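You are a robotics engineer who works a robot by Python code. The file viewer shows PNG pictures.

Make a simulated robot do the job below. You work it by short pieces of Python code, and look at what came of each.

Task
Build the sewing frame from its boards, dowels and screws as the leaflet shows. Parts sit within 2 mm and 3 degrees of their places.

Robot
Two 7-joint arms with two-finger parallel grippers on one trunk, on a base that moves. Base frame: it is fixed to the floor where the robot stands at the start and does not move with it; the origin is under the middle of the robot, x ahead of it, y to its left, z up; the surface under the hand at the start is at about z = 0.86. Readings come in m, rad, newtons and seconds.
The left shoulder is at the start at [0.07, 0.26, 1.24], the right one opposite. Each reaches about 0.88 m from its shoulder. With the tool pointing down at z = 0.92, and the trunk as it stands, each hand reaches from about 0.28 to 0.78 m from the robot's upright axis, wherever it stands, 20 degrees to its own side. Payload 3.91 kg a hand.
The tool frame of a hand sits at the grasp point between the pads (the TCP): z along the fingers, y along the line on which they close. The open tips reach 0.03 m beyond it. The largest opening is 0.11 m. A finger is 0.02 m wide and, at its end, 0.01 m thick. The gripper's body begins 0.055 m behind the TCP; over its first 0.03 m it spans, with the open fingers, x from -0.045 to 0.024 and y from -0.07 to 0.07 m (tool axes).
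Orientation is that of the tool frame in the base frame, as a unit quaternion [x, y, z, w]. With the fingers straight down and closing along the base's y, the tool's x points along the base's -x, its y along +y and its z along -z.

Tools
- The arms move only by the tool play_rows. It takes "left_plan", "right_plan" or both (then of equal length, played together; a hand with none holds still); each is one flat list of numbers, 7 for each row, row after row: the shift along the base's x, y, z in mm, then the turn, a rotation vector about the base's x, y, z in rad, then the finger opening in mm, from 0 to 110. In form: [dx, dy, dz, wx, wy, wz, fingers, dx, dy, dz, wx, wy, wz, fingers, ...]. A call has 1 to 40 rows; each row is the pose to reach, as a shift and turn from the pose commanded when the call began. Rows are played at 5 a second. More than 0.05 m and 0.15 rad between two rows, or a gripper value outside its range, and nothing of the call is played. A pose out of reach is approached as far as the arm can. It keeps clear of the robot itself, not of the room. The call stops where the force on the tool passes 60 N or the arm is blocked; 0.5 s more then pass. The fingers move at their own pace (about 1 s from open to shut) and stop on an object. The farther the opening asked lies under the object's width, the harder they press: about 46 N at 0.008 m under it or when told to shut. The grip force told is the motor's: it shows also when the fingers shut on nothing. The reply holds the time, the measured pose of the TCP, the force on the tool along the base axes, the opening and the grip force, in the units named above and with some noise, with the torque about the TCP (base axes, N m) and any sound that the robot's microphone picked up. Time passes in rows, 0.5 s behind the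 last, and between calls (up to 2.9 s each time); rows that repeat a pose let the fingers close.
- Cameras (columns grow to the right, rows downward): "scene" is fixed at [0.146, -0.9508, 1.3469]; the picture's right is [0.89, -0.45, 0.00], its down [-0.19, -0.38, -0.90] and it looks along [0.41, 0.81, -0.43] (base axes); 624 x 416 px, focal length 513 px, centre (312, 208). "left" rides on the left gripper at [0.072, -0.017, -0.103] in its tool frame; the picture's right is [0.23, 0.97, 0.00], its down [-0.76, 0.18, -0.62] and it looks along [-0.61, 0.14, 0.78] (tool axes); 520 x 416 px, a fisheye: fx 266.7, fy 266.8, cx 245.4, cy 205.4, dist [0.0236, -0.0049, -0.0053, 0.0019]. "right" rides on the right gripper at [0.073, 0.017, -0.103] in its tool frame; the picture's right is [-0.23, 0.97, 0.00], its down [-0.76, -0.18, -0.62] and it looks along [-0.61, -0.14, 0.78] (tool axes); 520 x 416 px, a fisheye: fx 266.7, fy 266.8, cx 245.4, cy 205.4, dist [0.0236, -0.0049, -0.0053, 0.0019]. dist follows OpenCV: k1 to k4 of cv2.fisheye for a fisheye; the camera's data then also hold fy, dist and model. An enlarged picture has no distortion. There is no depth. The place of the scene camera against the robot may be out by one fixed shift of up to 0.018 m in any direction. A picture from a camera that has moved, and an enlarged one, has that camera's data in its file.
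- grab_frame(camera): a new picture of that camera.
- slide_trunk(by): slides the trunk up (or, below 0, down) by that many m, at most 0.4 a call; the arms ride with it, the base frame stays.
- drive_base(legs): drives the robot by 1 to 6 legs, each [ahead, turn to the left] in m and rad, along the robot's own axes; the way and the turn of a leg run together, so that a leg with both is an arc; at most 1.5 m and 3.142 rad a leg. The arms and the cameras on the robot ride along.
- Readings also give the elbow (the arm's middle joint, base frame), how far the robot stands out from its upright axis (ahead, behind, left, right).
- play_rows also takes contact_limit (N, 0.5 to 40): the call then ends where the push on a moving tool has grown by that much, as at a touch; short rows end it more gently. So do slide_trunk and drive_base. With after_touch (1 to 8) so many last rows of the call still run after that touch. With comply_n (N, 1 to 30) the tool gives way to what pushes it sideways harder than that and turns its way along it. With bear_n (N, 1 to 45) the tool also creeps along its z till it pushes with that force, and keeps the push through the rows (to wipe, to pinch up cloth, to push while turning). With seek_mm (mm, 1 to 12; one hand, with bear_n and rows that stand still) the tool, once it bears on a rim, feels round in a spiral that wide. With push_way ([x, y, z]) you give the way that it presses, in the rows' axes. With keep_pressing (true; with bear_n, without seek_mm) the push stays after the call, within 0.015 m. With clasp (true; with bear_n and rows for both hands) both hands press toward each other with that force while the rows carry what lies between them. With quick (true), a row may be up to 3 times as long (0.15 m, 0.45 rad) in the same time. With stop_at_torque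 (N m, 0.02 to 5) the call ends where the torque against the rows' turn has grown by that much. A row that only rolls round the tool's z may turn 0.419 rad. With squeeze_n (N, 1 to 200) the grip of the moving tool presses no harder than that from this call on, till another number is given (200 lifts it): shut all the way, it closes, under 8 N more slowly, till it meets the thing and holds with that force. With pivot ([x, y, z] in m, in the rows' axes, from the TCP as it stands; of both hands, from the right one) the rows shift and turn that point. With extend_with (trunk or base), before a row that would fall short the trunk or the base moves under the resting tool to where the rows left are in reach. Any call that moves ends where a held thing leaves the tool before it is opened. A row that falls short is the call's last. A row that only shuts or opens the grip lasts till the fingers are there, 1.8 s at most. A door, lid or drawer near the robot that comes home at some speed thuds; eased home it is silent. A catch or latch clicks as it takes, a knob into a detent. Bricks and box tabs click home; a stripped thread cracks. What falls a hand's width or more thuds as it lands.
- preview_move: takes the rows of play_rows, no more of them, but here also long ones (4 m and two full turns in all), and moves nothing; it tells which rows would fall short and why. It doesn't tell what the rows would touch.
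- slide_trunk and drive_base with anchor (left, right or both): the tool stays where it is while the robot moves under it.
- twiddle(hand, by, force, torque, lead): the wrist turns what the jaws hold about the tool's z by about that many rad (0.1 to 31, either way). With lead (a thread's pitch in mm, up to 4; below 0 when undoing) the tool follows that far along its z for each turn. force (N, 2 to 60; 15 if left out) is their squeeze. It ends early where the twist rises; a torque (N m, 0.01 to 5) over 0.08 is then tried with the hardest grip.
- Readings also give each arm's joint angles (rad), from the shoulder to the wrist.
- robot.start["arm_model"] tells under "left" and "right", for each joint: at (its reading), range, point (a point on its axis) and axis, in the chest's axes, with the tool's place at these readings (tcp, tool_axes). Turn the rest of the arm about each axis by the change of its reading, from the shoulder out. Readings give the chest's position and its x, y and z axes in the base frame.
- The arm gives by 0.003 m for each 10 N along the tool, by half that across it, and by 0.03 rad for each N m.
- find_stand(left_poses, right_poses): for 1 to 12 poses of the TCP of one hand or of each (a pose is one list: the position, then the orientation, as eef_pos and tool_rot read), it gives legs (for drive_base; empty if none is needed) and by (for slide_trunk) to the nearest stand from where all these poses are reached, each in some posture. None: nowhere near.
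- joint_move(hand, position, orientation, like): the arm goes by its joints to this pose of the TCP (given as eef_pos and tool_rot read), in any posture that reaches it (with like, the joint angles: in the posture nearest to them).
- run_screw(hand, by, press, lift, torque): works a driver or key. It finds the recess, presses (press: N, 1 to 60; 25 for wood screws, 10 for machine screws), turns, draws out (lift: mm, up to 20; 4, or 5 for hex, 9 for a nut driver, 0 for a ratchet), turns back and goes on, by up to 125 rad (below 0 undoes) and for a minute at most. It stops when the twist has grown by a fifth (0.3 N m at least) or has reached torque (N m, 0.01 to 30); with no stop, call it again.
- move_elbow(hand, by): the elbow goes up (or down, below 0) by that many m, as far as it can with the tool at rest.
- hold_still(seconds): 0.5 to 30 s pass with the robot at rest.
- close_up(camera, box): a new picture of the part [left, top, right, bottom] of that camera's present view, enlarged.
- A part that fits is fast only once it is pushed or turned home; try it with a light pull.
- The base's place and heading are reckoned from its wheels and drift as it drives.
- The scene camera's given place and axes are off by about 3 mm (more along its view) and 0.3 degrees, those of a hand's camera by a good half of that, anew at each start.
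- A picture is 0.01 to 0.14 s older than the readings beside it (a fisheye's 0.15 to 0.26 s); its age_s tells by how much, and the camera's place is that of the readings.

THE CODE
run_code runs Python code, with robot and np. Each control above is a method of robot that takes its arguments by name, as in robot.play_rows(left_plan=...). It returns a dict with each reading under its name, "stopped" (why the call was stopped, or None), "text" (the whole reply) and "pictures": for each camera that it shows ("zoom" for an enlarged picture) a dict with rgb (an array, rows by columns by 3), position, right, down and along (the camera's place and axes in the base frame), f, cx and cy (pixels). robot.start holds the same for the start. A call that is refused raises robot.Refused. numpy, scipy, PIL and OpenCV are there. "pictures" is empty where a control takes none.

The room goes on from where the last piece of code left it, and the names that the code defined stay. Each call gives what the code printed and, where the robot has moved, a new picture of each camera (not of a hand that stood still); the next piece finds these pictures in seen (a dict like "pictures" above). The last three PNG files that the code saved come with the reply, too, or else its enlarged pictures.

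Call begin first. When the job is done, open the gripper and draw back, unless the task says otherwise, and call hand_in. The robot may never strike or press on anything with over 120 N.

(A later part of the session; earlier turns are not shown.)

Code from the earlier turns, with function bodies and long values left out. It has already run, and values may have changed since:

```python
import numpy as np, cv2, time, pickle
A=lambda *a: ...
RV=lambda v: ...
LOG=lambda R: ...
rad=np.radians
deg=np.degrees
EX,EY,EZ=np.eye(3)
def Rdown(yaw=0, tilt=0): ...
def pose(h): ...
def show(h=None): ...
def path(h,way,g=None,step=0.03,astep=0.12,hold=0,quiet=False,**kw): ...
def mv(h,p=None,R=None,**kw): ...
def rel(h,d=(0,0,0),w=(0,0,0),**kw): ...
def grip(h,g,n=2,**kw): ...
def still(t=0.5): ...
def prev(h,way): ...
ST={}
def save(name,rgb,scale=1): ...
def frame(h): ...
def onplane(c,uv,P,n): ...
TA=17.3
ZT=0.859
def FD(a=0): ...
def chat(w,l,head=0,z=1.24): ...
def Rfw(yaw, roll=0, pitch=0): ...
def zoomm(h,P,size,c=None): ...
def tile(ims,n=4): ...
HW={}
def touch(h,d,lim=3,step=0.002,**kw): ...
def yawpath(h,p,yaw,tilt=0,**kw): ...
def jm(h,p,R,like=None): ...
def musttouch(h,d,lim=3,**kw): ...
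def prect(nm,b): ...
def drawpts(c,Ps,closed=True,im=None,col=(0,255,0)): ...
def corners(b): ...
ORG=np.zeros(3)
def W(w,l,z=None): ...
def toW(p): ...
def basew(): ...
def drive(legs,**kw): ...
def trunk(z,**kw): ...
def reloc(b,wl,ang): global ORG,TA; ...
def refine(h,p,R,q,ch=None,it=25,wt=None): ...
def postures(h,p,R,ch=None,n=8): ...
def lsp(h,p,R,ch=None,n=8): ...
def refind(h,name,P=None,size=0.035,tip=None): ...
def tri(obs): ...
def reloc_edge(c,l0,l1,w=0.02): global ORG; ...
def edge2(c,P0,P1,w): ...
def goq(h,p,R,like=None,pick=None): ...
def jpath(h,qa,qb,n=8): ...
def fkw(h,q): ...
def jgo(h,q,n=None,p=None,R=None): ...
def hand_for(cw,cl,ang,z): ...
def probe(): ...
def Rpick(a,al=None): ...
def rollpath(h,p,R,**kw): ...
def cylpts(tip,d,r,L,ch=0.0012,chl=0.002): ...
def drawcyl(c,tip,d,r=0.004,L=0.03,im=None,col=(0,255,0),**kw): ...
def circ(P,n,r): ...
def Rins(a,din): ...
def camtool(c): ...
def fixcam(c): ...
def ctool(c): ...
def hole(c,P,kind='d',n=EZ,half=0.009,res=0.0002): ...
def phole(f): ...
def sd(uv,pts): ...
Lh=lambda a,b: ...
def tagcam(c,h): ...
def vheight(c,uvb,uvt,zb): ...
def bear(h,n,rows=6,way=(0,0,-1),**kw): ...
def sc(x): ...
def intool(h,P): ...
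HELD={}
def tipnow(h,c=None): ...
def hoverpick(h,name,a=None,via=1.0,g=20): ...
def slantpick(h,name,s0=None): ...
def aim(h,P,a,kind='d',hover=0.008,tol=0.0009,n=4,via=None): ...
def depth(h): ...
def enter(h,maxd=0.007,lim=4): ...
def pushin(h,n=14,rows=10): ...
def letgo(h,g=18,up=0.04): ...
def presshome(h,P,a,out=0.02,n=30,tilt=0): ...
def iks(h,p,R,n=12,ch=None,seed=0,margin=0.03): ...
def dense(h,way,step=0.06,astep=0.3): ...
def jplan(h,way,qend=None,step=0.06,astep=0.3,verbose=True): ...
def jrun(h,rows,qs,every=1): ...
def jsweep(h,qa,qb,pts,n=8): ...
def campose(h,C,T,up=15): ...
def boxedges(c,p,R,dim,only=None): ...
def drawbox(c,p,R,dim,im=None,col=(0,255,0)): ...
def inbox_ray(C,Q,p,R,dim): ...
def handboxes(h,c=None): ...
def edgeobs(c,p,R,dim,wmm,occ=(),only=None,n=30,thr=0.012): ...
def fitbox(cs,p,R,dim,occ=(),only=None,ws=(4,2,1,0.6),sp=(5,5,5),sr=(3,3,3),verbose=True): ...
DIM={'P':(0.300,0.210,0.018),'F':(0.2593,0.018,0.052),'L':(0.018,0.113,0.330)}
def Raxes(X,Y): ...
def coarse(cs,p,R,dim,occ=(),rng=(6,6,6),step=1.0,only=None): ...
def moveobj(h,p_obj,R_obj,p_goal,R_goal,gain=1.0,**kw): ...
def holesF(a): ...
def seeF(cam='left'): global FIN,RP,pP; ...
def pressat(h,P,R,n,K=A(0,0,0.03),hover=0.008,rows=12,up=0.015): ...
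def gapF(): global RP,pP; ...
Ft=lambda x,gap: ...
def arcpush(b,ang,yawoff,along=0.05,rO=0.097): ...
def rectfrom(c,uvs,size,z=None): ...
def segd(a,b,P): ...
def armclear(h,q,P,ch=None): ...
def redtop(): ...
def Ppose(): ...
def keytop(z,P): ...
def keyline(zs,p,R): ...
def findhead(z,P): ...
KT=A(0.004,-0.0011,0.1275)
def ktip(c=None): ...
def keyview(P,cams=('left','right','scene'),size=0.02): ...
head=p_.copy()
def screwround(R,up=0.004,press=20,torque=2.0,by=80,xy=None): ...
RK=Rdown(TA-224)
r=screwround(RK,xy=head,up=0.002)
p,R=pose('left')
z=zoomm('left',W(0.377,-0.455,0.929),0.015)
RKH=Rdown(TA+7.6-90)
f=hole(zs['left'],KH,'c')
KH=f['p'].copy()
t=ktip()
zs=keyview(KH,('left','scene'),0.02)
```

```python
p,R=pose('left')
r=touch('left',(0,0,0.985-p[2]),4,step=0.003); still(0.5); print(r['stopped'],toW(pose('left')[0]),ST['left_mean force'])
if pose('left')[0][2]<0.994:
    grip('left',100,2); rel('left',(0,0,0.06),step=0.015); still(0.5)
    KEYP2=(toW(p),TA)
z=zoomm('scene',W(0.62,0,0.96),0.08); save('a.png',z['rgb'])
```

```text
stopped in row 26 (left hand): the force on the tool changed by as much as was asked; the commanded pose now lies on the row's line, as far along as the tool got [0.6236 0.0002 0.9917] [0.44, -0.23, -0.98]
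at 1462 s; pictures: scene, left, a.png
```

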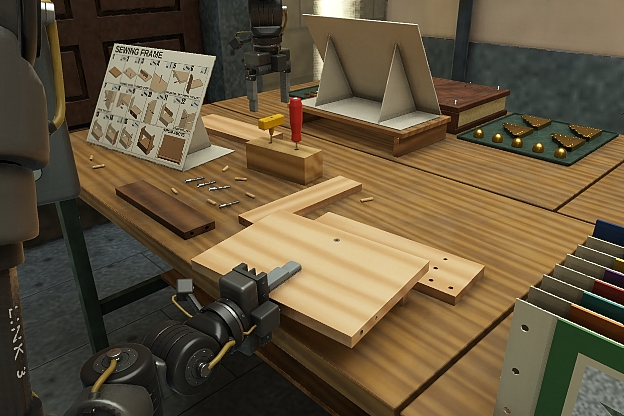

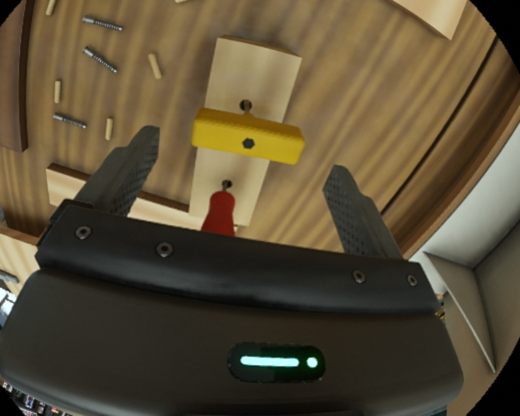

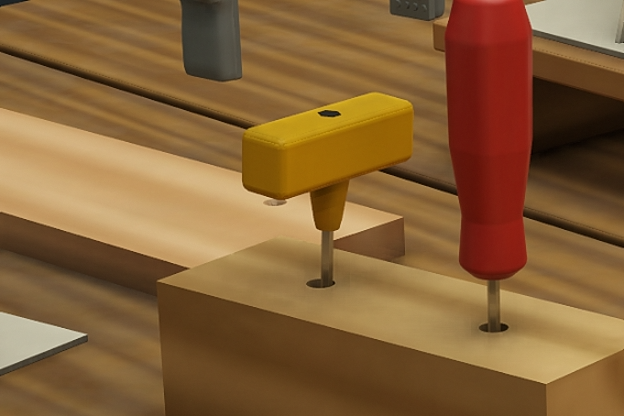

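```python
rel('left',(0,0,0.04))
pP,RP=Ppose(); print(toW(pP),[toW(RP[:,i]+ORG).round(3) for i in range(3)])
print(prev('right',[(W(0.25,-0.47,1.03),Rfw(8,90)),(W(0.25,-0.47,1.05),Rfw(4,45)),(W(0.255,-0.47,1.03),Rfw(0,0))]))
for bw,bl,hd in [(-0.094,-0.276,-14),(-0.2,-0.25,-14),(-0.25,-0.237,-14)]:
  for cz in (1.32,1.42):
    ch=chat(bw,bl,hd,cz); print('base',bw,bl,hd,cz)
    print(' right'); lsp('right',W(0.255,-0.47,1.009),Rfw(0,0),ch,4)
    for a in (-90,-45):
        R=Rins(a,A(0.64,0,0.766)); print(' left',a); lsp('left',W(0.23,-0.47,1.165)-R@A(0.011,0,0.046),R,ch,4)
```

```text
[ 0.3072 -0.4629  0.9214] [array([ 0.138, -0.99 ,  0.002]), array([0.99 , 0.138, 0.033]), array([-0.033, -0.003,  0.999])]
every row is in reach
base -0.094 -0.276 -14 1.32
 right
[-0.55 -0.1  -0.31  2.26 -0.02 -0.18  2.9 ] m 0.1 elbow [-0.25 -0.46  0.98]
 left -90
[ 2.03  0.13 -1.68  2.28 -0.79 -0.23  2.45] m 0.23 elbow [ 0.37 -0.11  1.48]
 left -45
[ 2.35 -0.31 -1.67  2.3  -1.19 -0.27 -2.56] m 0.09 elbow [ 0.25 -0.24  1.56]
base -0.094 -0.276 -14 1.42
 right
[-0.55 -0.22 -0.08  1.93 -0.29  0.11  2.87] m 0.13 elbow [-0.23 -0.42  1.09]
[ 0.16  0.44 -1.6   1.85  1.34 -0.1  -2.95] m 0.05 elbow [-0.07 -0.69  1.07]
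 left -90
[ 1.75  0.09 -1.78  2.27 -0.8  -0.48  2.28] m 0.25 elbow [ 0.4  -0.13  1.48]
 left -45
base -0.2 -0.25 -14 1.32
 right
[-0.26 -0.27 -0.07  2.07 -0.25 -0.31  2.92] m 0.08 elbow [-0.23 -0.4   0.96]
[ 0.53  0.46 -1.66  2.02  1.37 -0.47 -2.99] m 0.01 elbow [-0.06 -0.7   1.01]
 left -90
[ 1.9   0.21 -1.68  1.95 -0.78 -0.03  2.07] m 0.56 elbow [ 0.29 -0.05  1.44]
 left -45
[ 2.54 -0.3  -2.19  2.07 -0.52 -0.22 -2.93] m 0.08 elbow [ 0.11 -0.2   1.6 ]
base -0.2 -0.25 -14 1.42
 right
[ 0.3   0.41 -1.45  1.68  1.11 -0.22 -2.76] m 0.24 elbow [-0.12 -0.67  1.08]
[-0.26 -0.26  0.01  1.75 -0.31  0.    2.88] m 0.12 elbow [-0.23 -0.41  1.06]
 left -90
[ 1.66  0.21 -1.71  1.94 -0.77 -0.23  1.91] m 0.58 elbow [ 0.31 -0.06  1.45]
 left -45
[ 0.61 -0.17 -0.98  2.06  0.23 -1.92  0.34] m 0.08 elbow [ 0.13 -0.16  1.13]
[ 2.19 -0.33 -2.18  2.04 -0.73 -0.48 -2.95] m 0.06 elbow [ 0.18 -0.23  1.61]
base -0.25 -0.237 -14 1.32
 right
[ 0.57  0.47 -1.56  1.89  1.19 -0.51 -2.82] m 0.18 elbow [-0.09 -0.69  1.03]
[-0.12 -0.28 -0.03  1.95 -0.25 -0.32  2.93] m 0.07 elbow [-0.23 -0.4   0.96]
[ 1.45  0.08 -2.47  1.91 -1.   -1.96  0.26] m 0.04 elbow [ 0.11 -0.61  1.25]
 left -90
[ 1.87  0.21 -1.69  1.77 -0.78  0.07  1.92] m 0.61 elbow [ 0.24 -0.04  1.43]
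 left -45
[ 1.89 -0.05 -1.55  1.85 -1.35 -0.38  2.95] m 0.06 elbow [ 0.22 -0.14  1.44]
[ 2.58 -0.38 -2.43  1.93 -0.25 -0.14 -2.99] m 0.01 elbow [ 0.04 -0.2   1.6 ]
base -0.25 -0.237 -14 1.42
 right
[ 0.39  0.39 -1.41  1.56  1.02 -0.25 -2.64] m 0.36 elbow [-0.14 -0.65  1.09]
[-0.12 -0.27  0.05  1.64 -0.32 -0.01  2.87] m 0.13 elbow [-0.23 -0.41  1.05]
[ 1.19 -0.03 -2.54  1.51 -1.29 -1.98  0.64] m 0.03 elbow [ 0.09 -0.56  1.26]
 left -90
[ 1.64  0.2  -1.71  1.75 -0.75 -0.1   1.77] m 0.6 elbow [ 0.26 -0.05  1.44]
 left -45
[ 0.67 -0.18 -0.96  1.91  0.49 -1.84  0.07] m 0.16 elbow [ 0.09 -0.15  1.14]
[ 1.67 -0.06 -1.65  1.84 -1.3  -0.61  2.89] m 0.11 elbow [ 0.23 -0.14  1.45]
at 1463 s; pictures: scene, left
```

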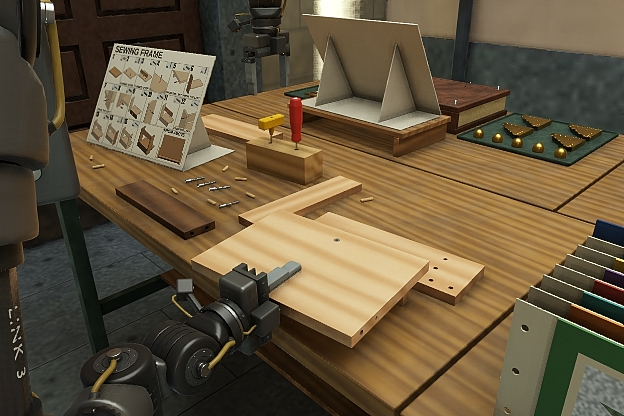

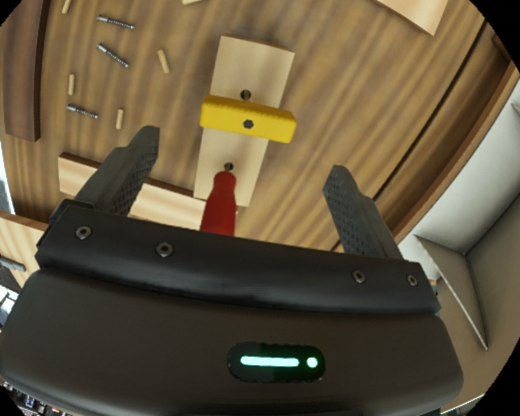

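```python
def sethw(n,w,l,a): HW.setdefault(n,{}).update(p=W(w,l,0.863),a=a,d=FD(a),kind=n[0])
for n,v in dict(d3=(0.646,-0.30,-20),d2=(0.398,-0.064,91),d4=(0.476,-0.097,90),d5=(0.52,-0.005,123),d6=(0.534,0.079,33),d8=(0.368,0.047,80),s2=(0.417,-0.102,-6),s1=(0.451,-0.015,-23.5),s4=(0.44,0.026,-6),s5=(0.44,0.072,-12.5)).items(): sethw(n,*v)
mv('left',W(0.5,-0.05,1.12))
o=hoverpick('left','d3',via=1.05); save('a.png',o['im']); show('left')
```

```text
d3 [ 0.646  -0.3008  0.863 ] -20.5 0.32
left p [ 0.6522 -0.0857  0.9311] z [ 0.765 -0.031 -0.643] x [ 0.643 -0.028  0.765] F [0.5, 0.9, -0.3] T [0.01, 0.02, 0.02] gap 0.0202 gf 0.1 q [ 1.45  0.39 -2.19  1.57 -0.34 -0.83 -0.78]
at 1471 s; pictures: scene, left, a.png
```

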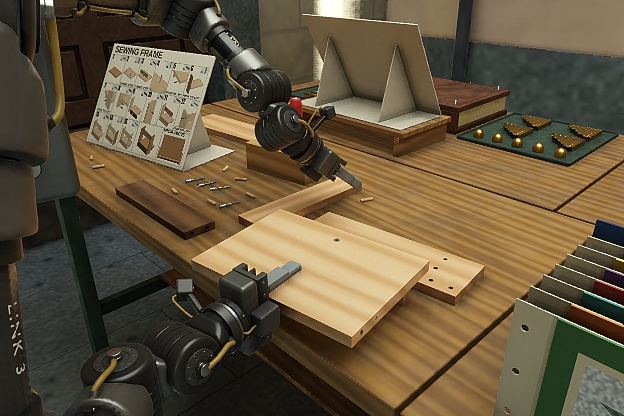

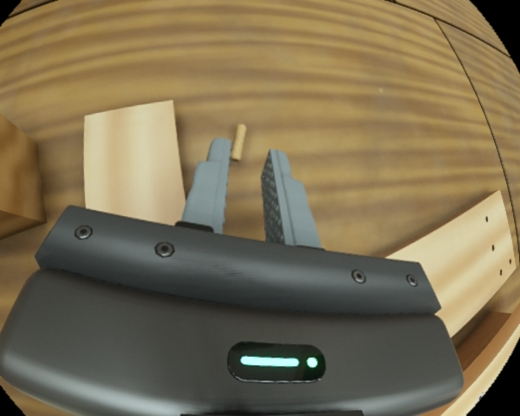

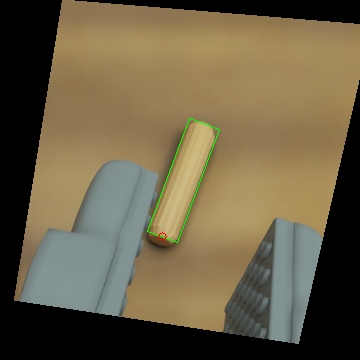

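```python
im=slantpick('left','d3'); save('a.png',im)
p,R=pose('left'); mv('left',A(p[0],p[1],1.12))
RI=Rins(-90,HELD['left']['d'])
rollpath('left',W(0.33,-0.18,1.2),RI); show()
```

```text
off along -1.0 side 0.5
  corner z 0.8612 s 8.2
  gap 0.006
left p [ 0.3739 -0.066   1.2005] z [ 0.192 -0.612 -0.767] x [-0.231  0.732 -0.641] F [0.8, -0.5, 0.5] T [-0.01, 0.0, -0.02] gap 0.006 gf 46.2 q [ 1.85  1.11 -1.54  2.48 -0.93  0.21  1.8 ]
right p [ 0.3829 -0.3692  0.9189] z [0.904 0.427 0.025] x [-0.427  0.904  0.001] F [0.0, -0.7, -7.2] T [-0.15, 0.36, 0.04] gap 0.0181 gf 45.7 q [-0.19  0.45 -1.02  1.95  0.71  0.07  1.69]
at 1485 s; pictures: scene, left, a.png
```

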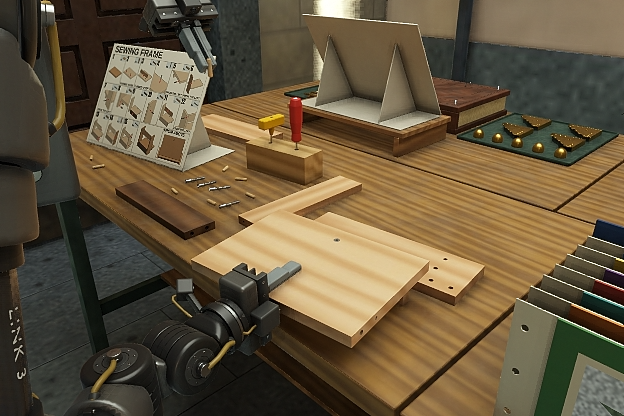

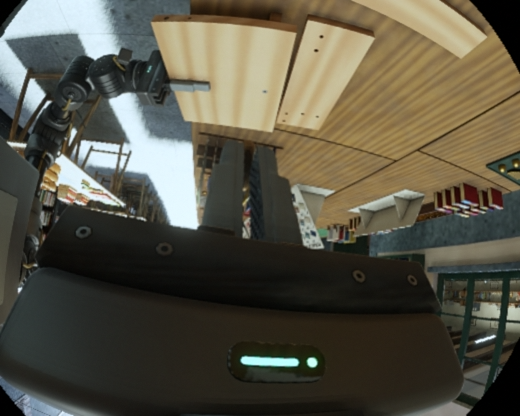

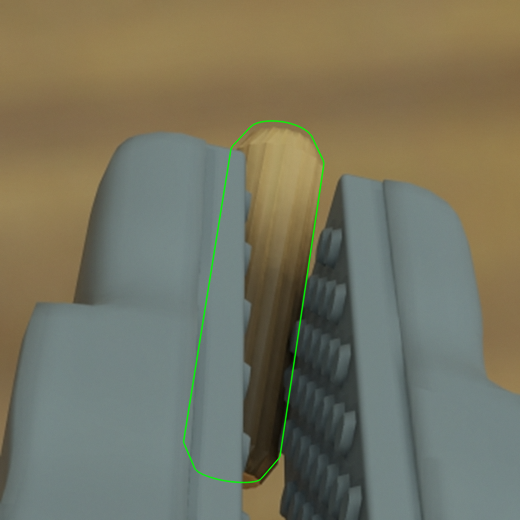

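```python
drive([(-0.11,0)],anchor='right'); trunk(1.41,anchor='right'); show()
p,R=pose('right'); print(toW(p))
way=[(W(0.25,-0.47,1.05),Rfw(8,90)),(W(0.25,-0.47,1.055),Rfw(4,45)),(W(0.252,-0.47,1.05),Rfw(0,0))]
print(prev('right',way))
```

```text
drive  (array([-0.1972, -0.2515]), -14.16, 1.323)
trunk  1.4064
left p [ 0.2676 -0.0724  1.2869] z [ 0.189 -0.612 -0.768] x [-0.226  0.734 -0.641] F [0.0, 0.6, 0.2] T [0.01, -0.02, -0.01] gap 0.006 gf 45.9 q [ 1.86  1.11 -1.54  2.48 -0.93  0.21  1.8 ]
right p [ 0.3858 -0.3692  0.9172] z [0.904 0.428 0.027] x [-0.428  0.904  0.   ] F [0.7, 0.0, -6.1] T [-0.07, 0.16, 0.02] gap 0.0181 gf 46.0 q [ 0.03  0.31 -0.94  1.42  0.59  0.24  1.95]
[ 0.2511 -0.472   0.9172]
every row is in reach
at 1490 s; pictures: scene, left
```

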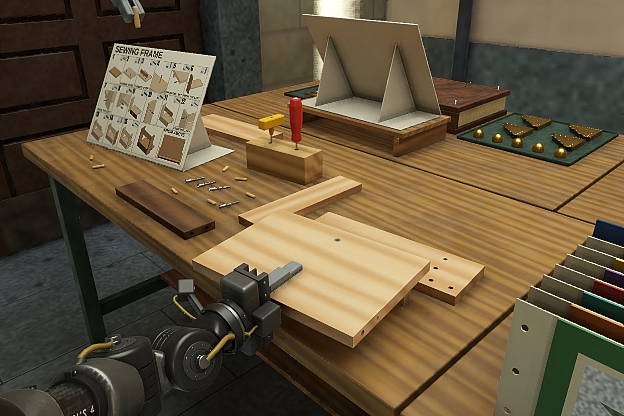

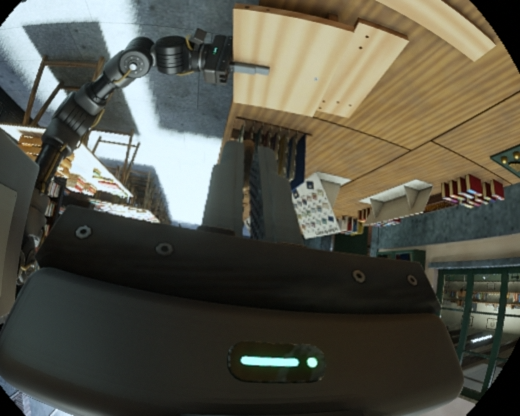

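```python
path('right',way,step=0.02,astep=0.08,hold=1); still(0.8); show('right')
def wv(v): return A(v@FD(),v@FD(90),v[2])
pP,RP=Ppose()
cl=frame('left'); cs=frame('scene')
p2=coarse([cl],pP,RP,DIM['P'],handboxes('right')+handboxes('left'),rng=(6,6,6),step=1.5)
zl=zoomm('left',pP,0.17,cl)
p2,R2=fitbox([zl],p2,RP,DIM['P'],handboxes('right')+handboxes('left'))
print(toW(p2),[wv(R2[:,i]).round(3) for i in range(3)])
save('a.png',drawbox(zl,p2,R2,DIM['P']),1.5); save('b.png',drawbox(cs,p2,R2,DIM['P']),1.5)
```

```text
right p [ 0.3866 -0.3667  1.0493] z [ 0.953  0.303 -0.003] x [0.003 0.002 1.   ] F [1.0, -0.2, -8.8] T [-0.27, 0.68, -0.01] gap 0.0181 gf 45.8 q [-0.26 -0.04 -0.32  1.95  0.05 -0.14  3.02]
  coarse [-1.5  6.   3. ] 3.33
  fit shift [ 0.   0.2 -0.7] turn [0.15 0.29 0.15] 0-1-1:50/53 0+1-1:58/88 1-1-1:9/15 1-1+1:55/68 1+1-1:5/8
[ 0.3089 -0.4652  1.0518] [array([-0.001,  0.001, -1.   ]), array([ 1.   ,  0.001, -0.001]), array([ 0.001, -1.   , -0.001])]
at 1497 s; pictures: scene, right, a.png, b.png
```

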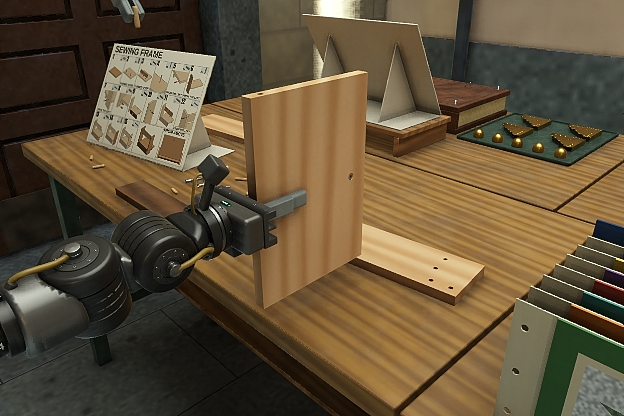

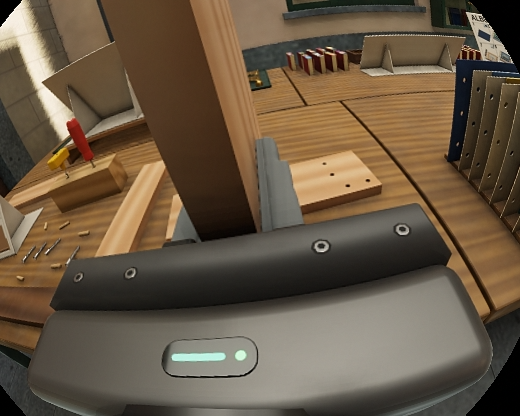

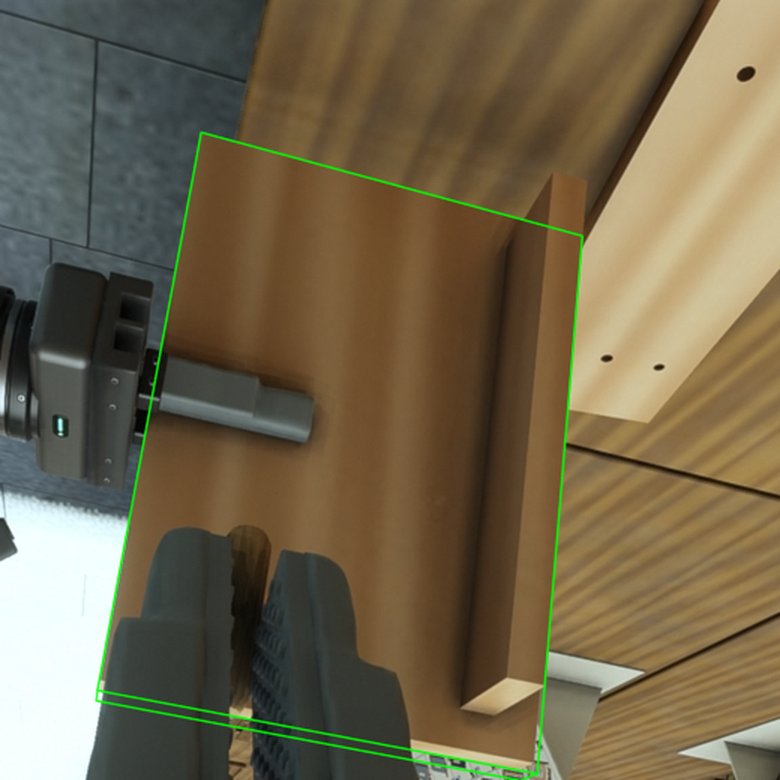

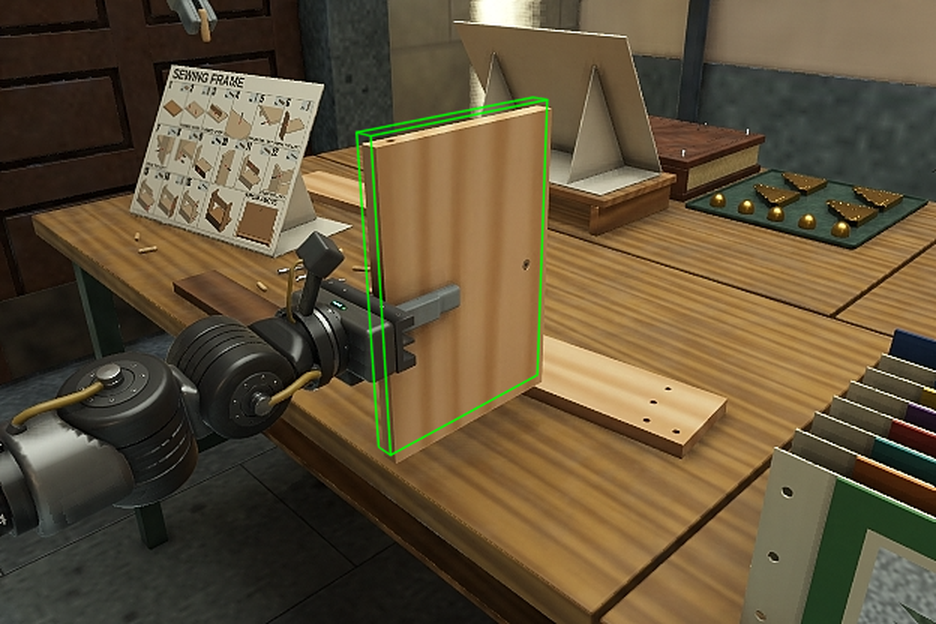

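```python
mv('right',W(0.253,-0.47,1.035),Rfw(0,0),step=0.01,hold=1)
r=musttouch('right',(0,0,-0.04),4,step=0.002); still(0.5); print(toW(pose('right')[0]),ST['right_mean force'])
rel('right',(0,0,-0.001),step=0.001,hold=2); still(0.5); show('right')
pP,RP=Ppose(); print(toW(pP))
Hd=pP+RP@A(-0.15,-0.105+0.022,0); Hd[2]=ZT+0.3; print(toW(Hd))
im=aim('left',Hd+FD(90)*0.003,-90,via=1.27); save('a.png',im); show('left')
```

```text
[ 0.2525 -0.4699  1.01  ] [1.12, 0.46, -3.32]
right p [ 0.3869 -0.3665  1.0099] z [0.954 0.3   0.   ] x [ 0.    -0.001  1.   ] F [1.2, 0.7, -0.4] T [-0.3, 0.7, 0.0] gap 0.0181 gf 46.2 q [-0.26 -0.07 -0.27  1.82  0.01 -0.02  3.01]
[ 0.3109 -0.4724  1.0112]
[ 0.227  -0.4716  1.159 ]
  hole-tip [  0.   -2.4 -12.3] dia 7.78 sc 1.00 z 1.1576
  hole-tip [-0.3 -0.6 -9.8] dia 7.94 sc 1.00 z 1.1579
left p [ 0.355  -0.3516  1.2062] z [ 0.191 -0.61  -0.769] x [-0.227  0.735 -0.639] F [-0.6, -0.6, 0.1] T [0.01, 0.02, 0.02] gap 0.006 gf 46.2 q [ 1.65  0.22 -1.65  1.97 -0.84 -0.23  1.93]
at 1510 s; pictures: scene, right, left, a.png
```

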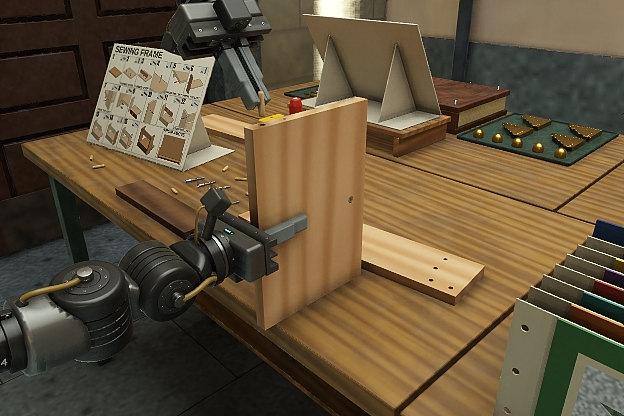

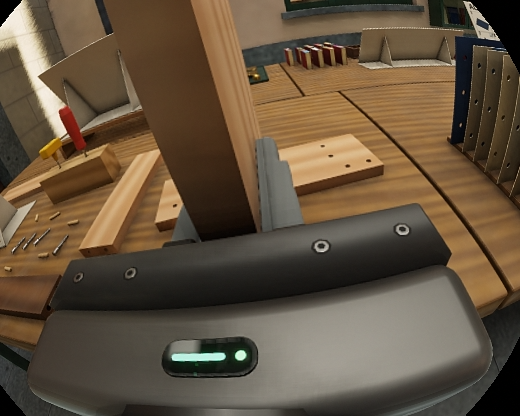

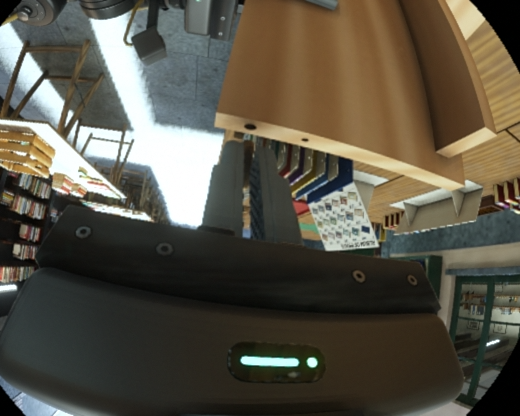

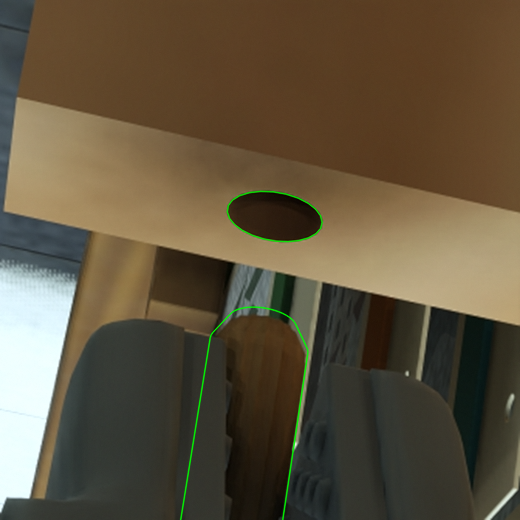

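```python
d=enter('left'); z=zoomm('scene',HELD['left']['hole'],0.025); save('a.png',z['rgb']); print(ST['right_force'])
```

```text
touch True depth 4.3 [-0.14, -0.1, 0.42]
[-0.2, 0.7, 0.1]
at 1515 s; pictures: scene, right, left, a.png
```

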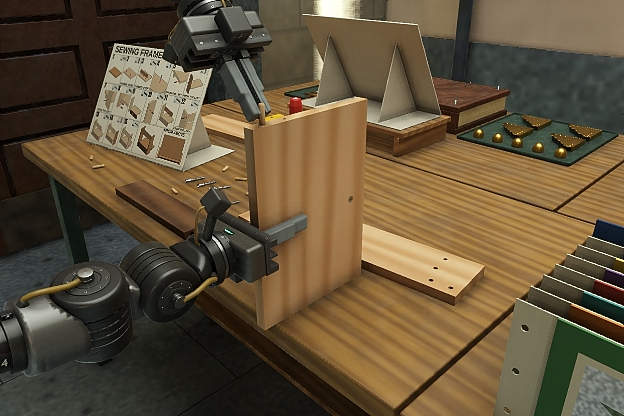

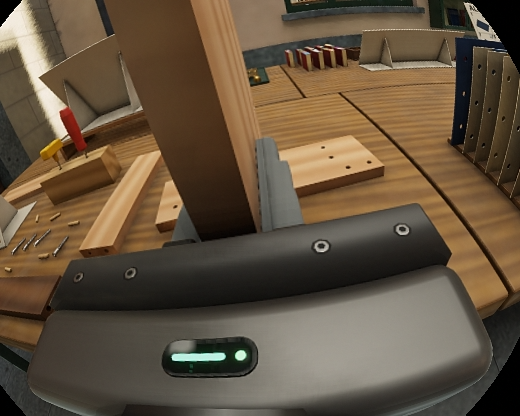

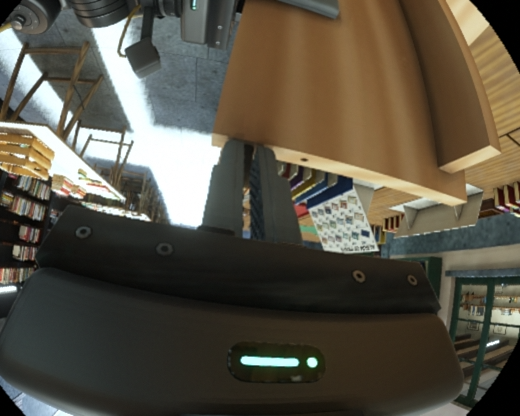

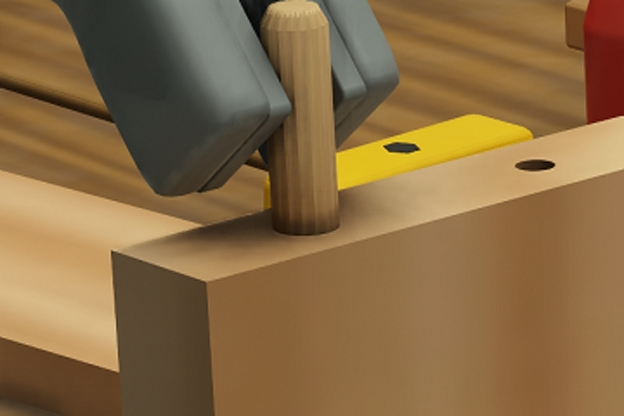

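```python
pushin('left'); Hd=HELD['left']['hole'].copy(); letgo('left')
print(prev('left',[(Hd+EZ*0.08,Rdown(TA-90,0)),(Hd+EZ*0.04,Rdown(TA-90,0))]))
presshome('left',Hd,-90,out=0.023,n=42); still(0.5); print(ST['right_force'],ST['right_wrist_torque'])
z=zoomm('scene',Hd,0.025); save('a.png',z['rgb'])
```

```text
pushed depth 9.0 [1.0, 0.71, 11.14]
  eased depth 9.0 [0.2, -1.1, 2.9]
every row is in reach
  press: top at 22.6 -> 12.9 -> 13.1 [-0.45, 0.36, 34.63]
[-1.3, -0.1, -1.6] [-0.19, 0.46, 0.04]
at 1533 s; pictures: scene, left, a.png
```

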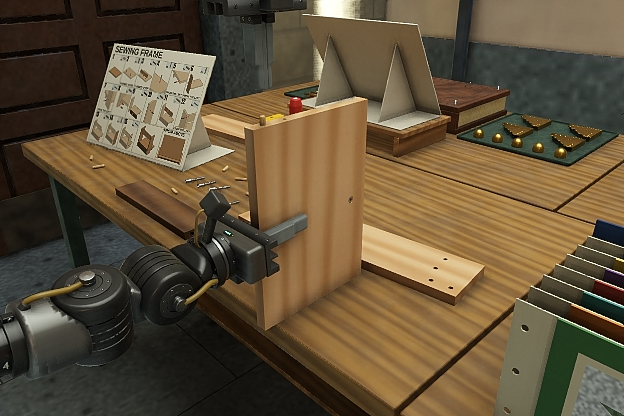

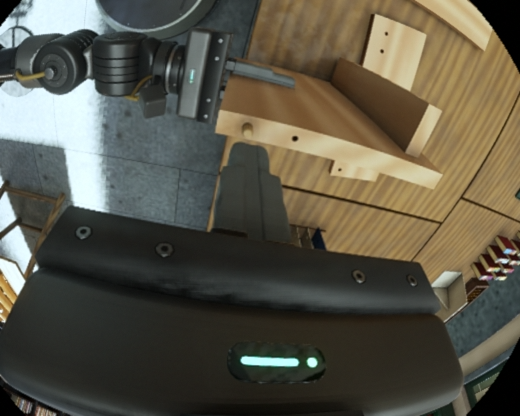

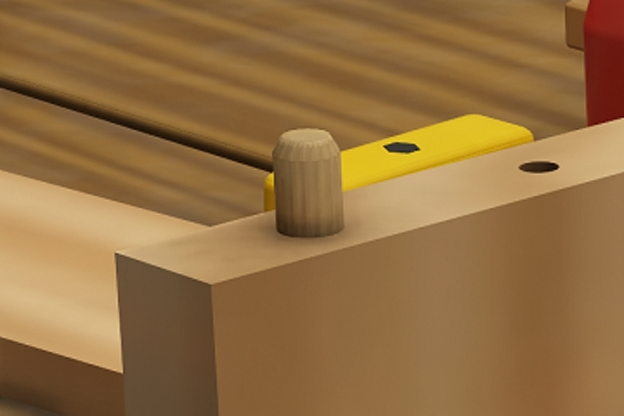

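```python
yawpath('left',W(0.3,-0.2,1.25),TA-90)
path('right',[(W(0.253,-0.47,1.075),Rfw(0,0)),(W(0.26,-0.48,1.075),Rfw(3,60)),(W(0.28,-0.49,1.075),Rfw(6,120)),(W(0.30,-0.50,1.075),Rfw(6.4,180))],step=0.02,astep=0.08,hold=1)
drive([(0.11,0)]); trunk(1.33,anchor='right'); show()
print(toW(pose('right')[0]),toW(pose('left')[0]))
```

```text
drive  (array([-0.0917, -0.2787]), -14.1, 1.4058)
trunk  1.3303
left p [ 0.4582 -0.0893  1.1742] z [ 0.  0. -1.] x [-0.299  0.954  0.   ] F [-0.2, 0.5, 0.5] T [0.05, 0.0, 0.01] gap 0.0002 gf 34.3 q [ 2.11  0.42 -1.96  2.04 -1.21  0.36  1.83]
right p [ 0.5508 -0.3743  1.0729] z [0.915 0.404 0.014] x [ 0.014  0.003 -1.   ] F [-0.3, 0.3, -9.9] T [-0.19, 0.65, 0.03] gap 0.0181 gf 45.9 q [ 0.08  0.3  -0.59  2.11  0.26 -0.48  0.18]
[ 0.4069 -0.5266  1.0729] [ 0.4045 -0.227   1.1742]
at 1550 s; pictures: scene, right, left
```

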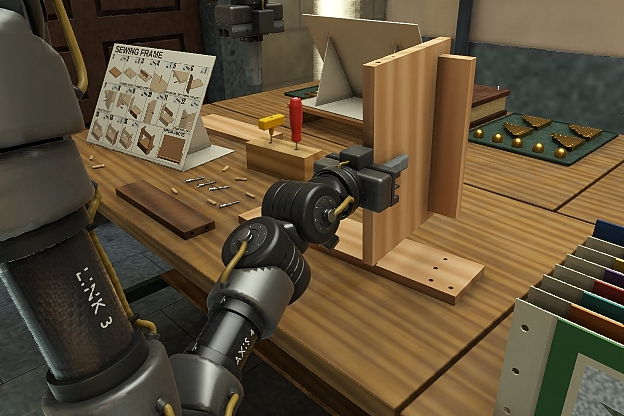

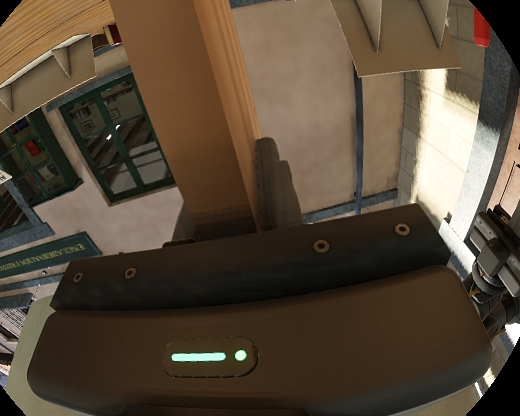

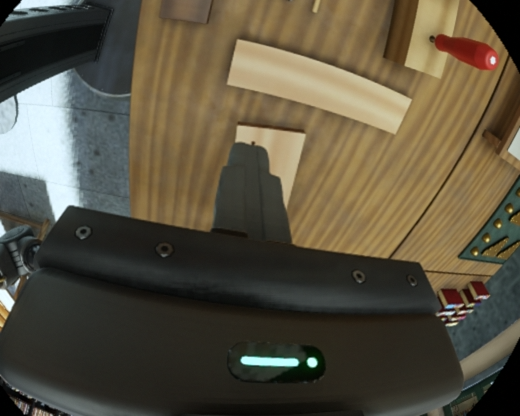

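```python
RL=Raxes(EZ,FD(6.4)); pL=W(0.4855,-0.468,0.868)
def asm(pL,RL,X): return pL+RL@(A(X)*0.001-A(0.009,0.0565,0.165))
pPg=asm(pL,RL,(168,137.5,61))
pP,RP=Ppose(); moveobj('right',pP,RP,pPg+EZ*0.04,RL,step=0.02,hold=1)
p,R=campose('left',W(0.52,-0.33,1.02),W(0.50,-0.56,0.885),up=17)
print(toW(p),prev('left',[(p+EZ*0.1+FD(90)*0.05,R),(p,R)]))
path('left',[(p+EZ*0.1+FD(90)*0.05,R),(p,R)],step=0.02,hold=1); still(0.6)
occ=lambda:handboxes('right')+handboxes('left')
cl=frame('left'); pP,RP=Ppose()
save('a.png',drawbox(cl,pP,RP,DIM['P'],drawbox(cl,pL,RL,DIM['L'])),2); show()
```

```text
[ 0.5268 -0.454   0.9932] every row is in reach
left p [ 0.6438 -0.2675  0.9928] z [ 0.151 -0.661 -0.735] x [-0.163  0.716 -0.679] F [0.7, 0.3, 0.3] T [0.0, 0.01, 0.0] gap 0.0002 gf 34.2 q [ 1.45  0.22 -1.89  1.18 -0.5   0.3   1.27]
right p [ 0.6739 -0.3831  1.0655] z [0.915 0.403 0.007] x [ 0.004  0.008 -1.   ] F [-0.3, 0.3, -8.7] T [-0.23, 0.65, -0.02] gap 0.0181 gf 45.9 q [ 0.35  0.29 -0.53  1.74  0.09 -0.38  0.39]
at 1557 s; pictures: scene, right, left, a.png
```

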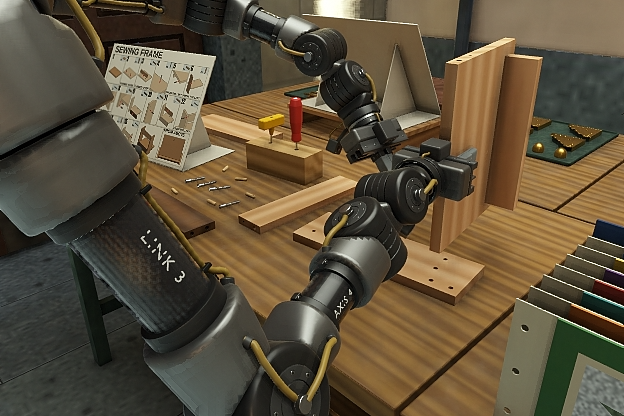

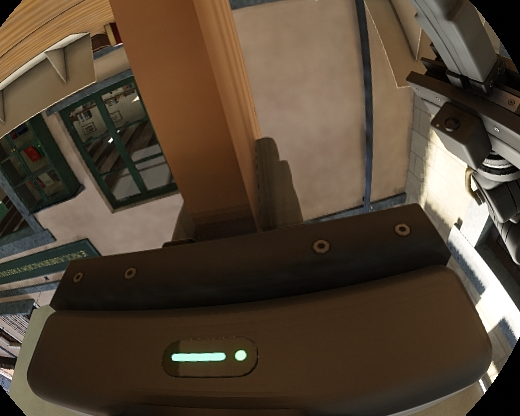

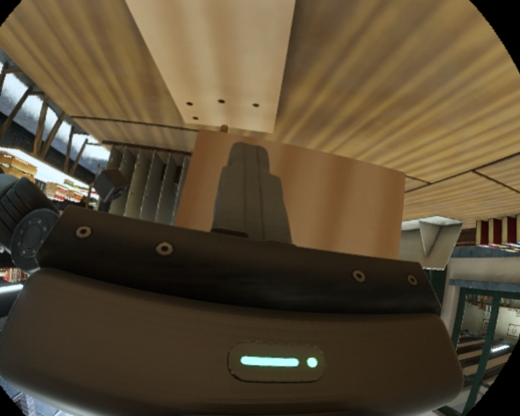

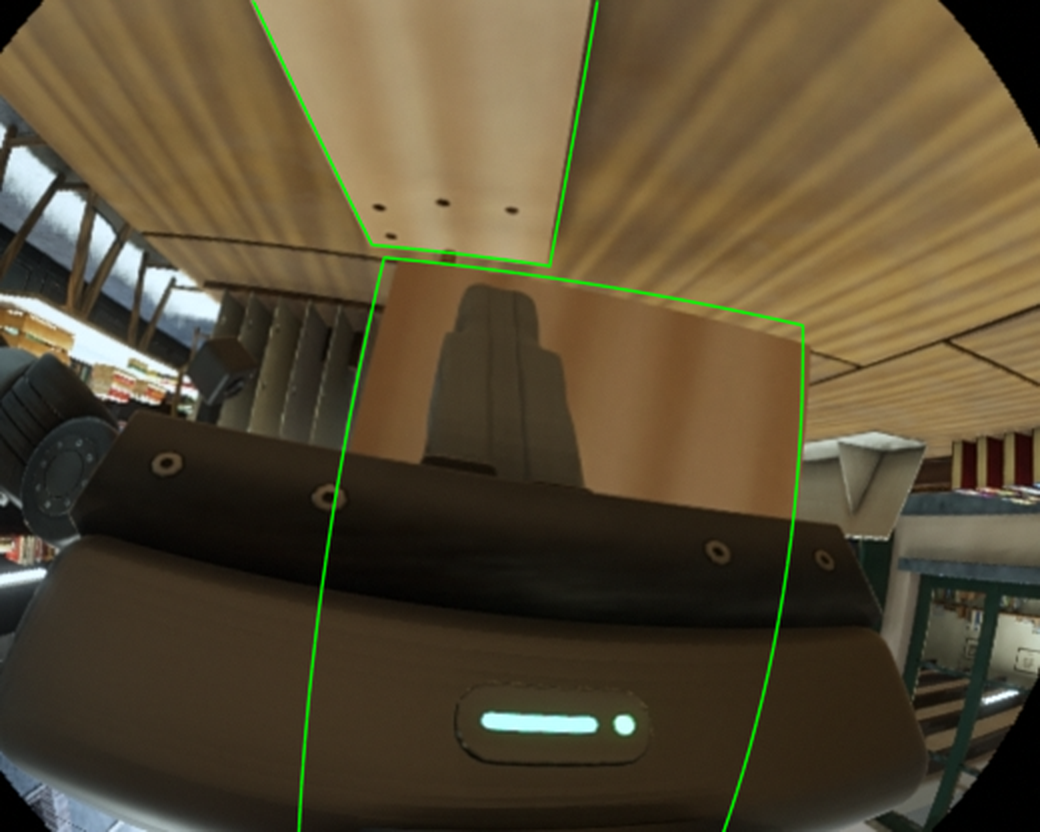

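```python
grip('left',70,1); still(0.6)
def seePL(pL,RL,pP,RP,first=False):
    cl=frame('left'); z1=zoomm('left',asm(pL,RL,(18,110,90)),0.14,cl); z2=zoomm('left',asm(pL,RL,(22,60,65)),0.06,cl)
    if first:
        pL=coarse([z1],pL,RL,DIM['L'],occ(),rng=(6,6,0),step=1.0); 
    pL,RL=fitbox([z1,z2],pL,RL,DIM['L'],occ()+[(pP,RP,DIM['P'])],sp=(5,5,1.0),sr=(0.3,0.3,3))
    if first: pP=coarse([z1],pP,RP,DIM['P'],occ(),rng=(8,8,8),step=1.6)
    pP,RP=fitbox([z1,z2],pP,RP,DIM['P'],occ(),sp=(5,5,5),sr=(0.5,2,1))
    rel_=RL.T@(pP+RP@A(-0.15,-0.083,0)-asm(pL,RL,(18,54.5,61)))*1000
    print('L',toW(pL).round(4),round(deg(np.arctan2(RL[:,1]@FD(90),RL[:,1]@FD())),2),' P dowel root rel (up,back,Z)',rel_.round(1),'turn',deg(LOG(RL.T@RP)).round(2))
    ims=[drawbox(z,pP,RP,DIM['P'],drawbox(z,pL,RL,DIM['L'])) for z in(z1,z2)]
    save('a.png',tile(ims,2),1.4)
    return pL,RL,pP,RP,z1,z2
pP,RP=Ppose()
pL,RL,pP,RP,z1,z2=seePL(pL,RL,pP,RP,True)
```

```text
coarse [-1. -2.  0.] 2.12
  fit shift [-0.3 -2.8 -1.1] turn [-0.09 -0.06 -0.05] 1-1+1:59/74 2+1-1:77/77 2+1+1:102/102
  coarse [-0.   3.2 -3.2] 0.8
  fit shift [-1.  -0.   0.1] turn [ 0.09 -0.3   0.25] 0+1+1:4/25 1+1-1:57/97
L [ 0.4842 -0.4728  0.8669] 6.35  P dowel root rel (up,back,Z) [37.1  2.   7.7] turn [ 0.48  0.43 -0.22]
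at 1559 s; pictures: scene, left, a.png
```

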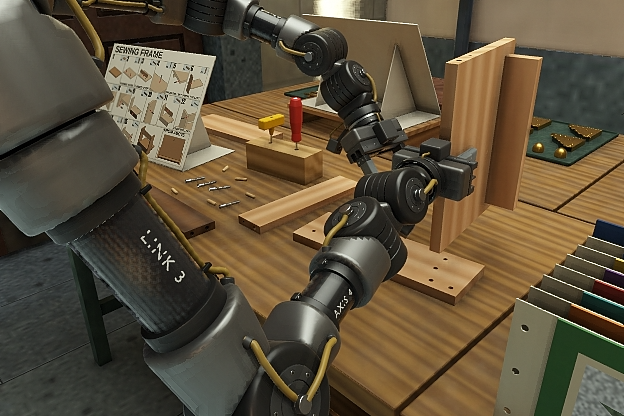

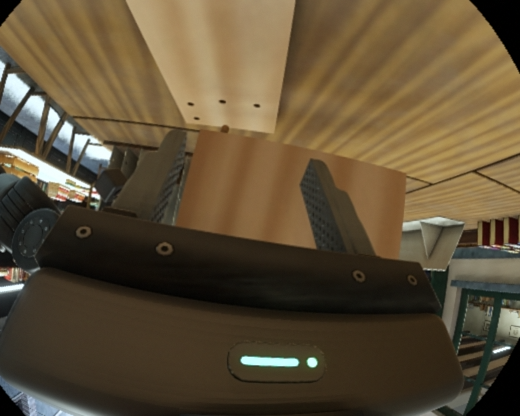

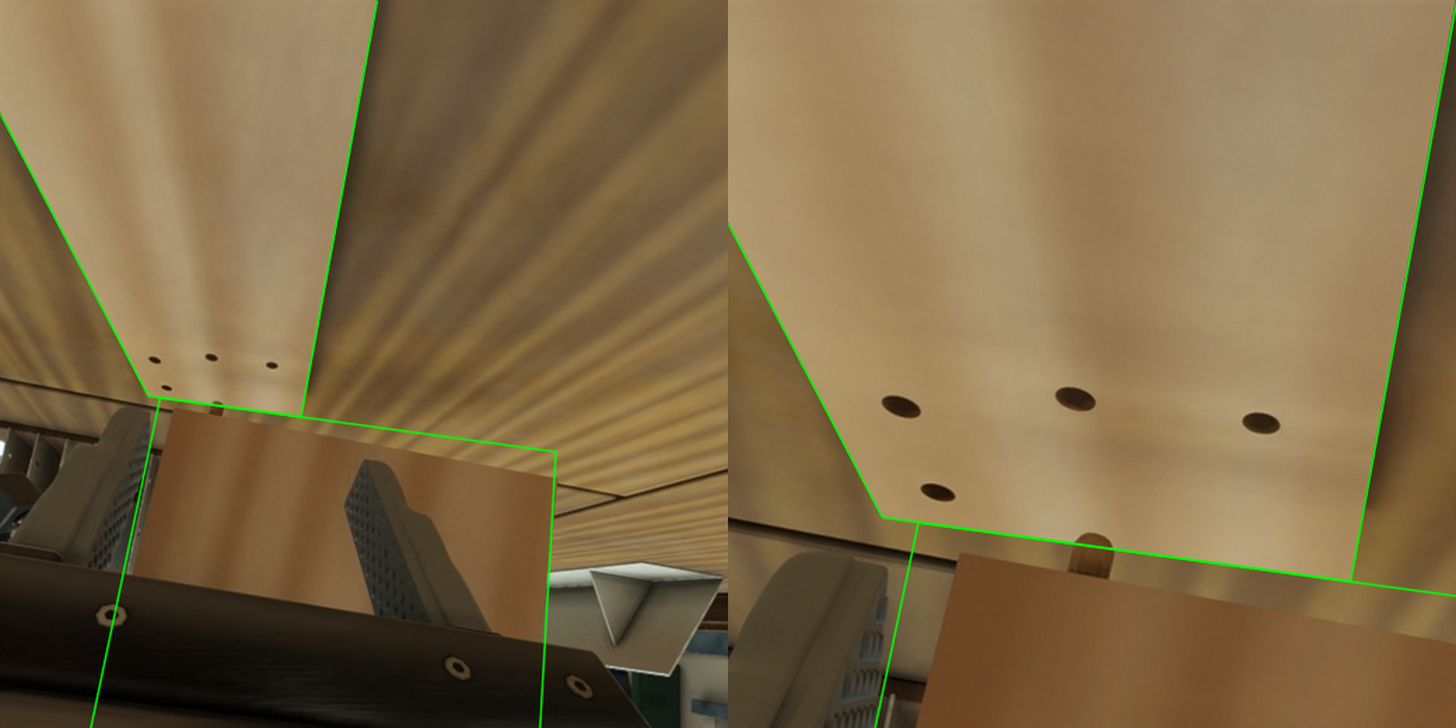

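```python
pP,RP=Ppose(); top=pP+RP[:,2]*0.009
for dz in (0,-0.005,-0.01):
    Q=onplane(z1,A([[174,407],[555,477],[133,574],[548,628]])/1.4,top+RP[:,2]*dz,RP[:,2]); print(dz,((Q-pP)@RP*1000).round(1).tolist(),np.linalg.norm(Q[0]-Q[1]))
cr=frame('right'); save('b.png',drawbox(cr,pP,RP,DIM['P']),1.6)
zs=zoomm('scene',pP,0.2); save('a.png',drawbox(zs,pP,RP,DIM['P'],drawbox(zs,pL,RL,DIM['L'])),1.6)
```

```text
0 [[-150.8, -97.2, 9.0], [-140.6, 107.5, 9.0], [-57.0, -101.3, 9.0], [-62.6, 107.9, 9.0]] 0.20500936932035974
-0.005 [[-153.0, -98.7, 4.0], [-142.6, 110.5, 4.0], [-57.2, -102.8, 4.0], [-62.9, 110.9, 4.0]] 0.20949791483740765
-0.01 [[-155.3, -100.2, -1.0], [-144.6, 113.5, -1.0], [-57.4, -104.4, -1.0], [-63.2, 113.9, -1.0]] 0.21398646035445573
at 1559 s; pictures: b.png, a.png
```

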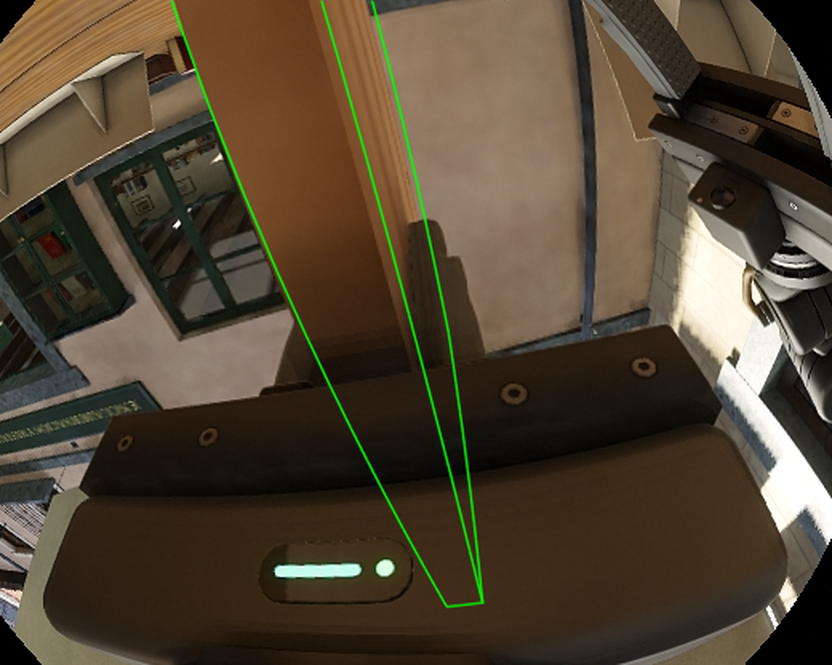

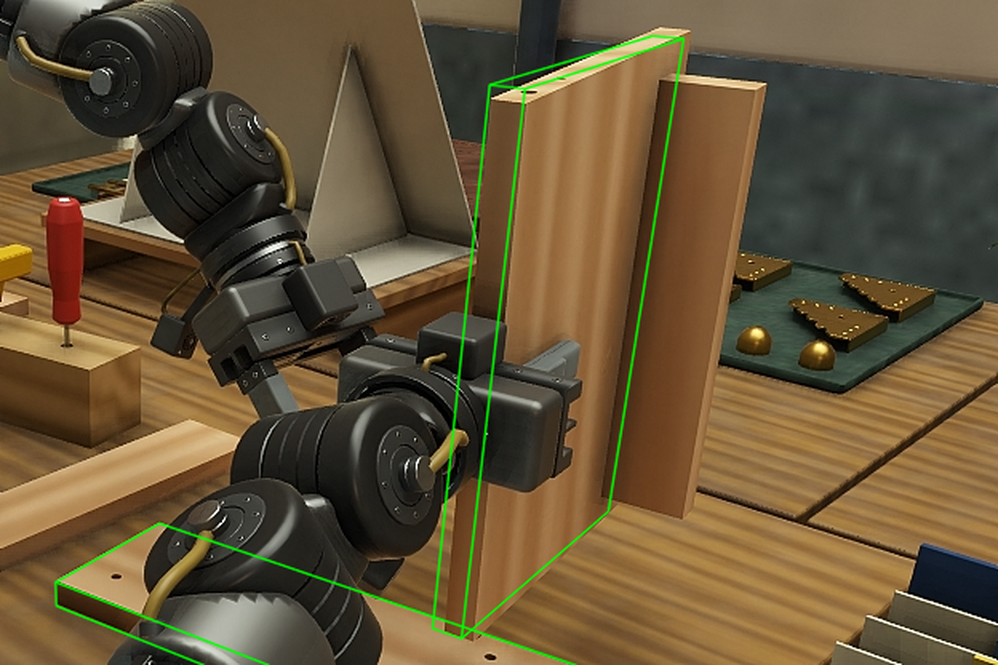

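```python
pP,RP=Ppose(); pt=pose('right')[0]+pose('right')[1][:,2]*0.01
dR=RV(-RP[:,2]*rad(2.8)); 
if (dR@RP[:,1])[2]<RP[2,1]: dR=dR.T
pP=pt+dR@(pP-pt)-RP[:,2]*0.005+RP[:,1]*0.001; RP=dR@RP
pL,RL,pP,RP,z1,z2=seePL(pL,RL,pP,RP,False)
```

```text
fit shift [-0.   0.3  0.1] turn [-0.01 -0.02  0.01] 1-1+1:45/74 2+1-1:77/77 2+1+1:93/99
  fit shift [-1.6  1.5  0.9] turn [-0.03  0.04 -0.52] 0-1+1:34/34 0+1+1:19/22 1+1-1:89/99
L [ 0.4842 -0.4725  0.8669] 6.37  P dowel root rel (up,back,Z) [39.9  8.7  1.6] turn [-0.31  0.35 -2.66]
at 1559 s; pictures: a.png
```

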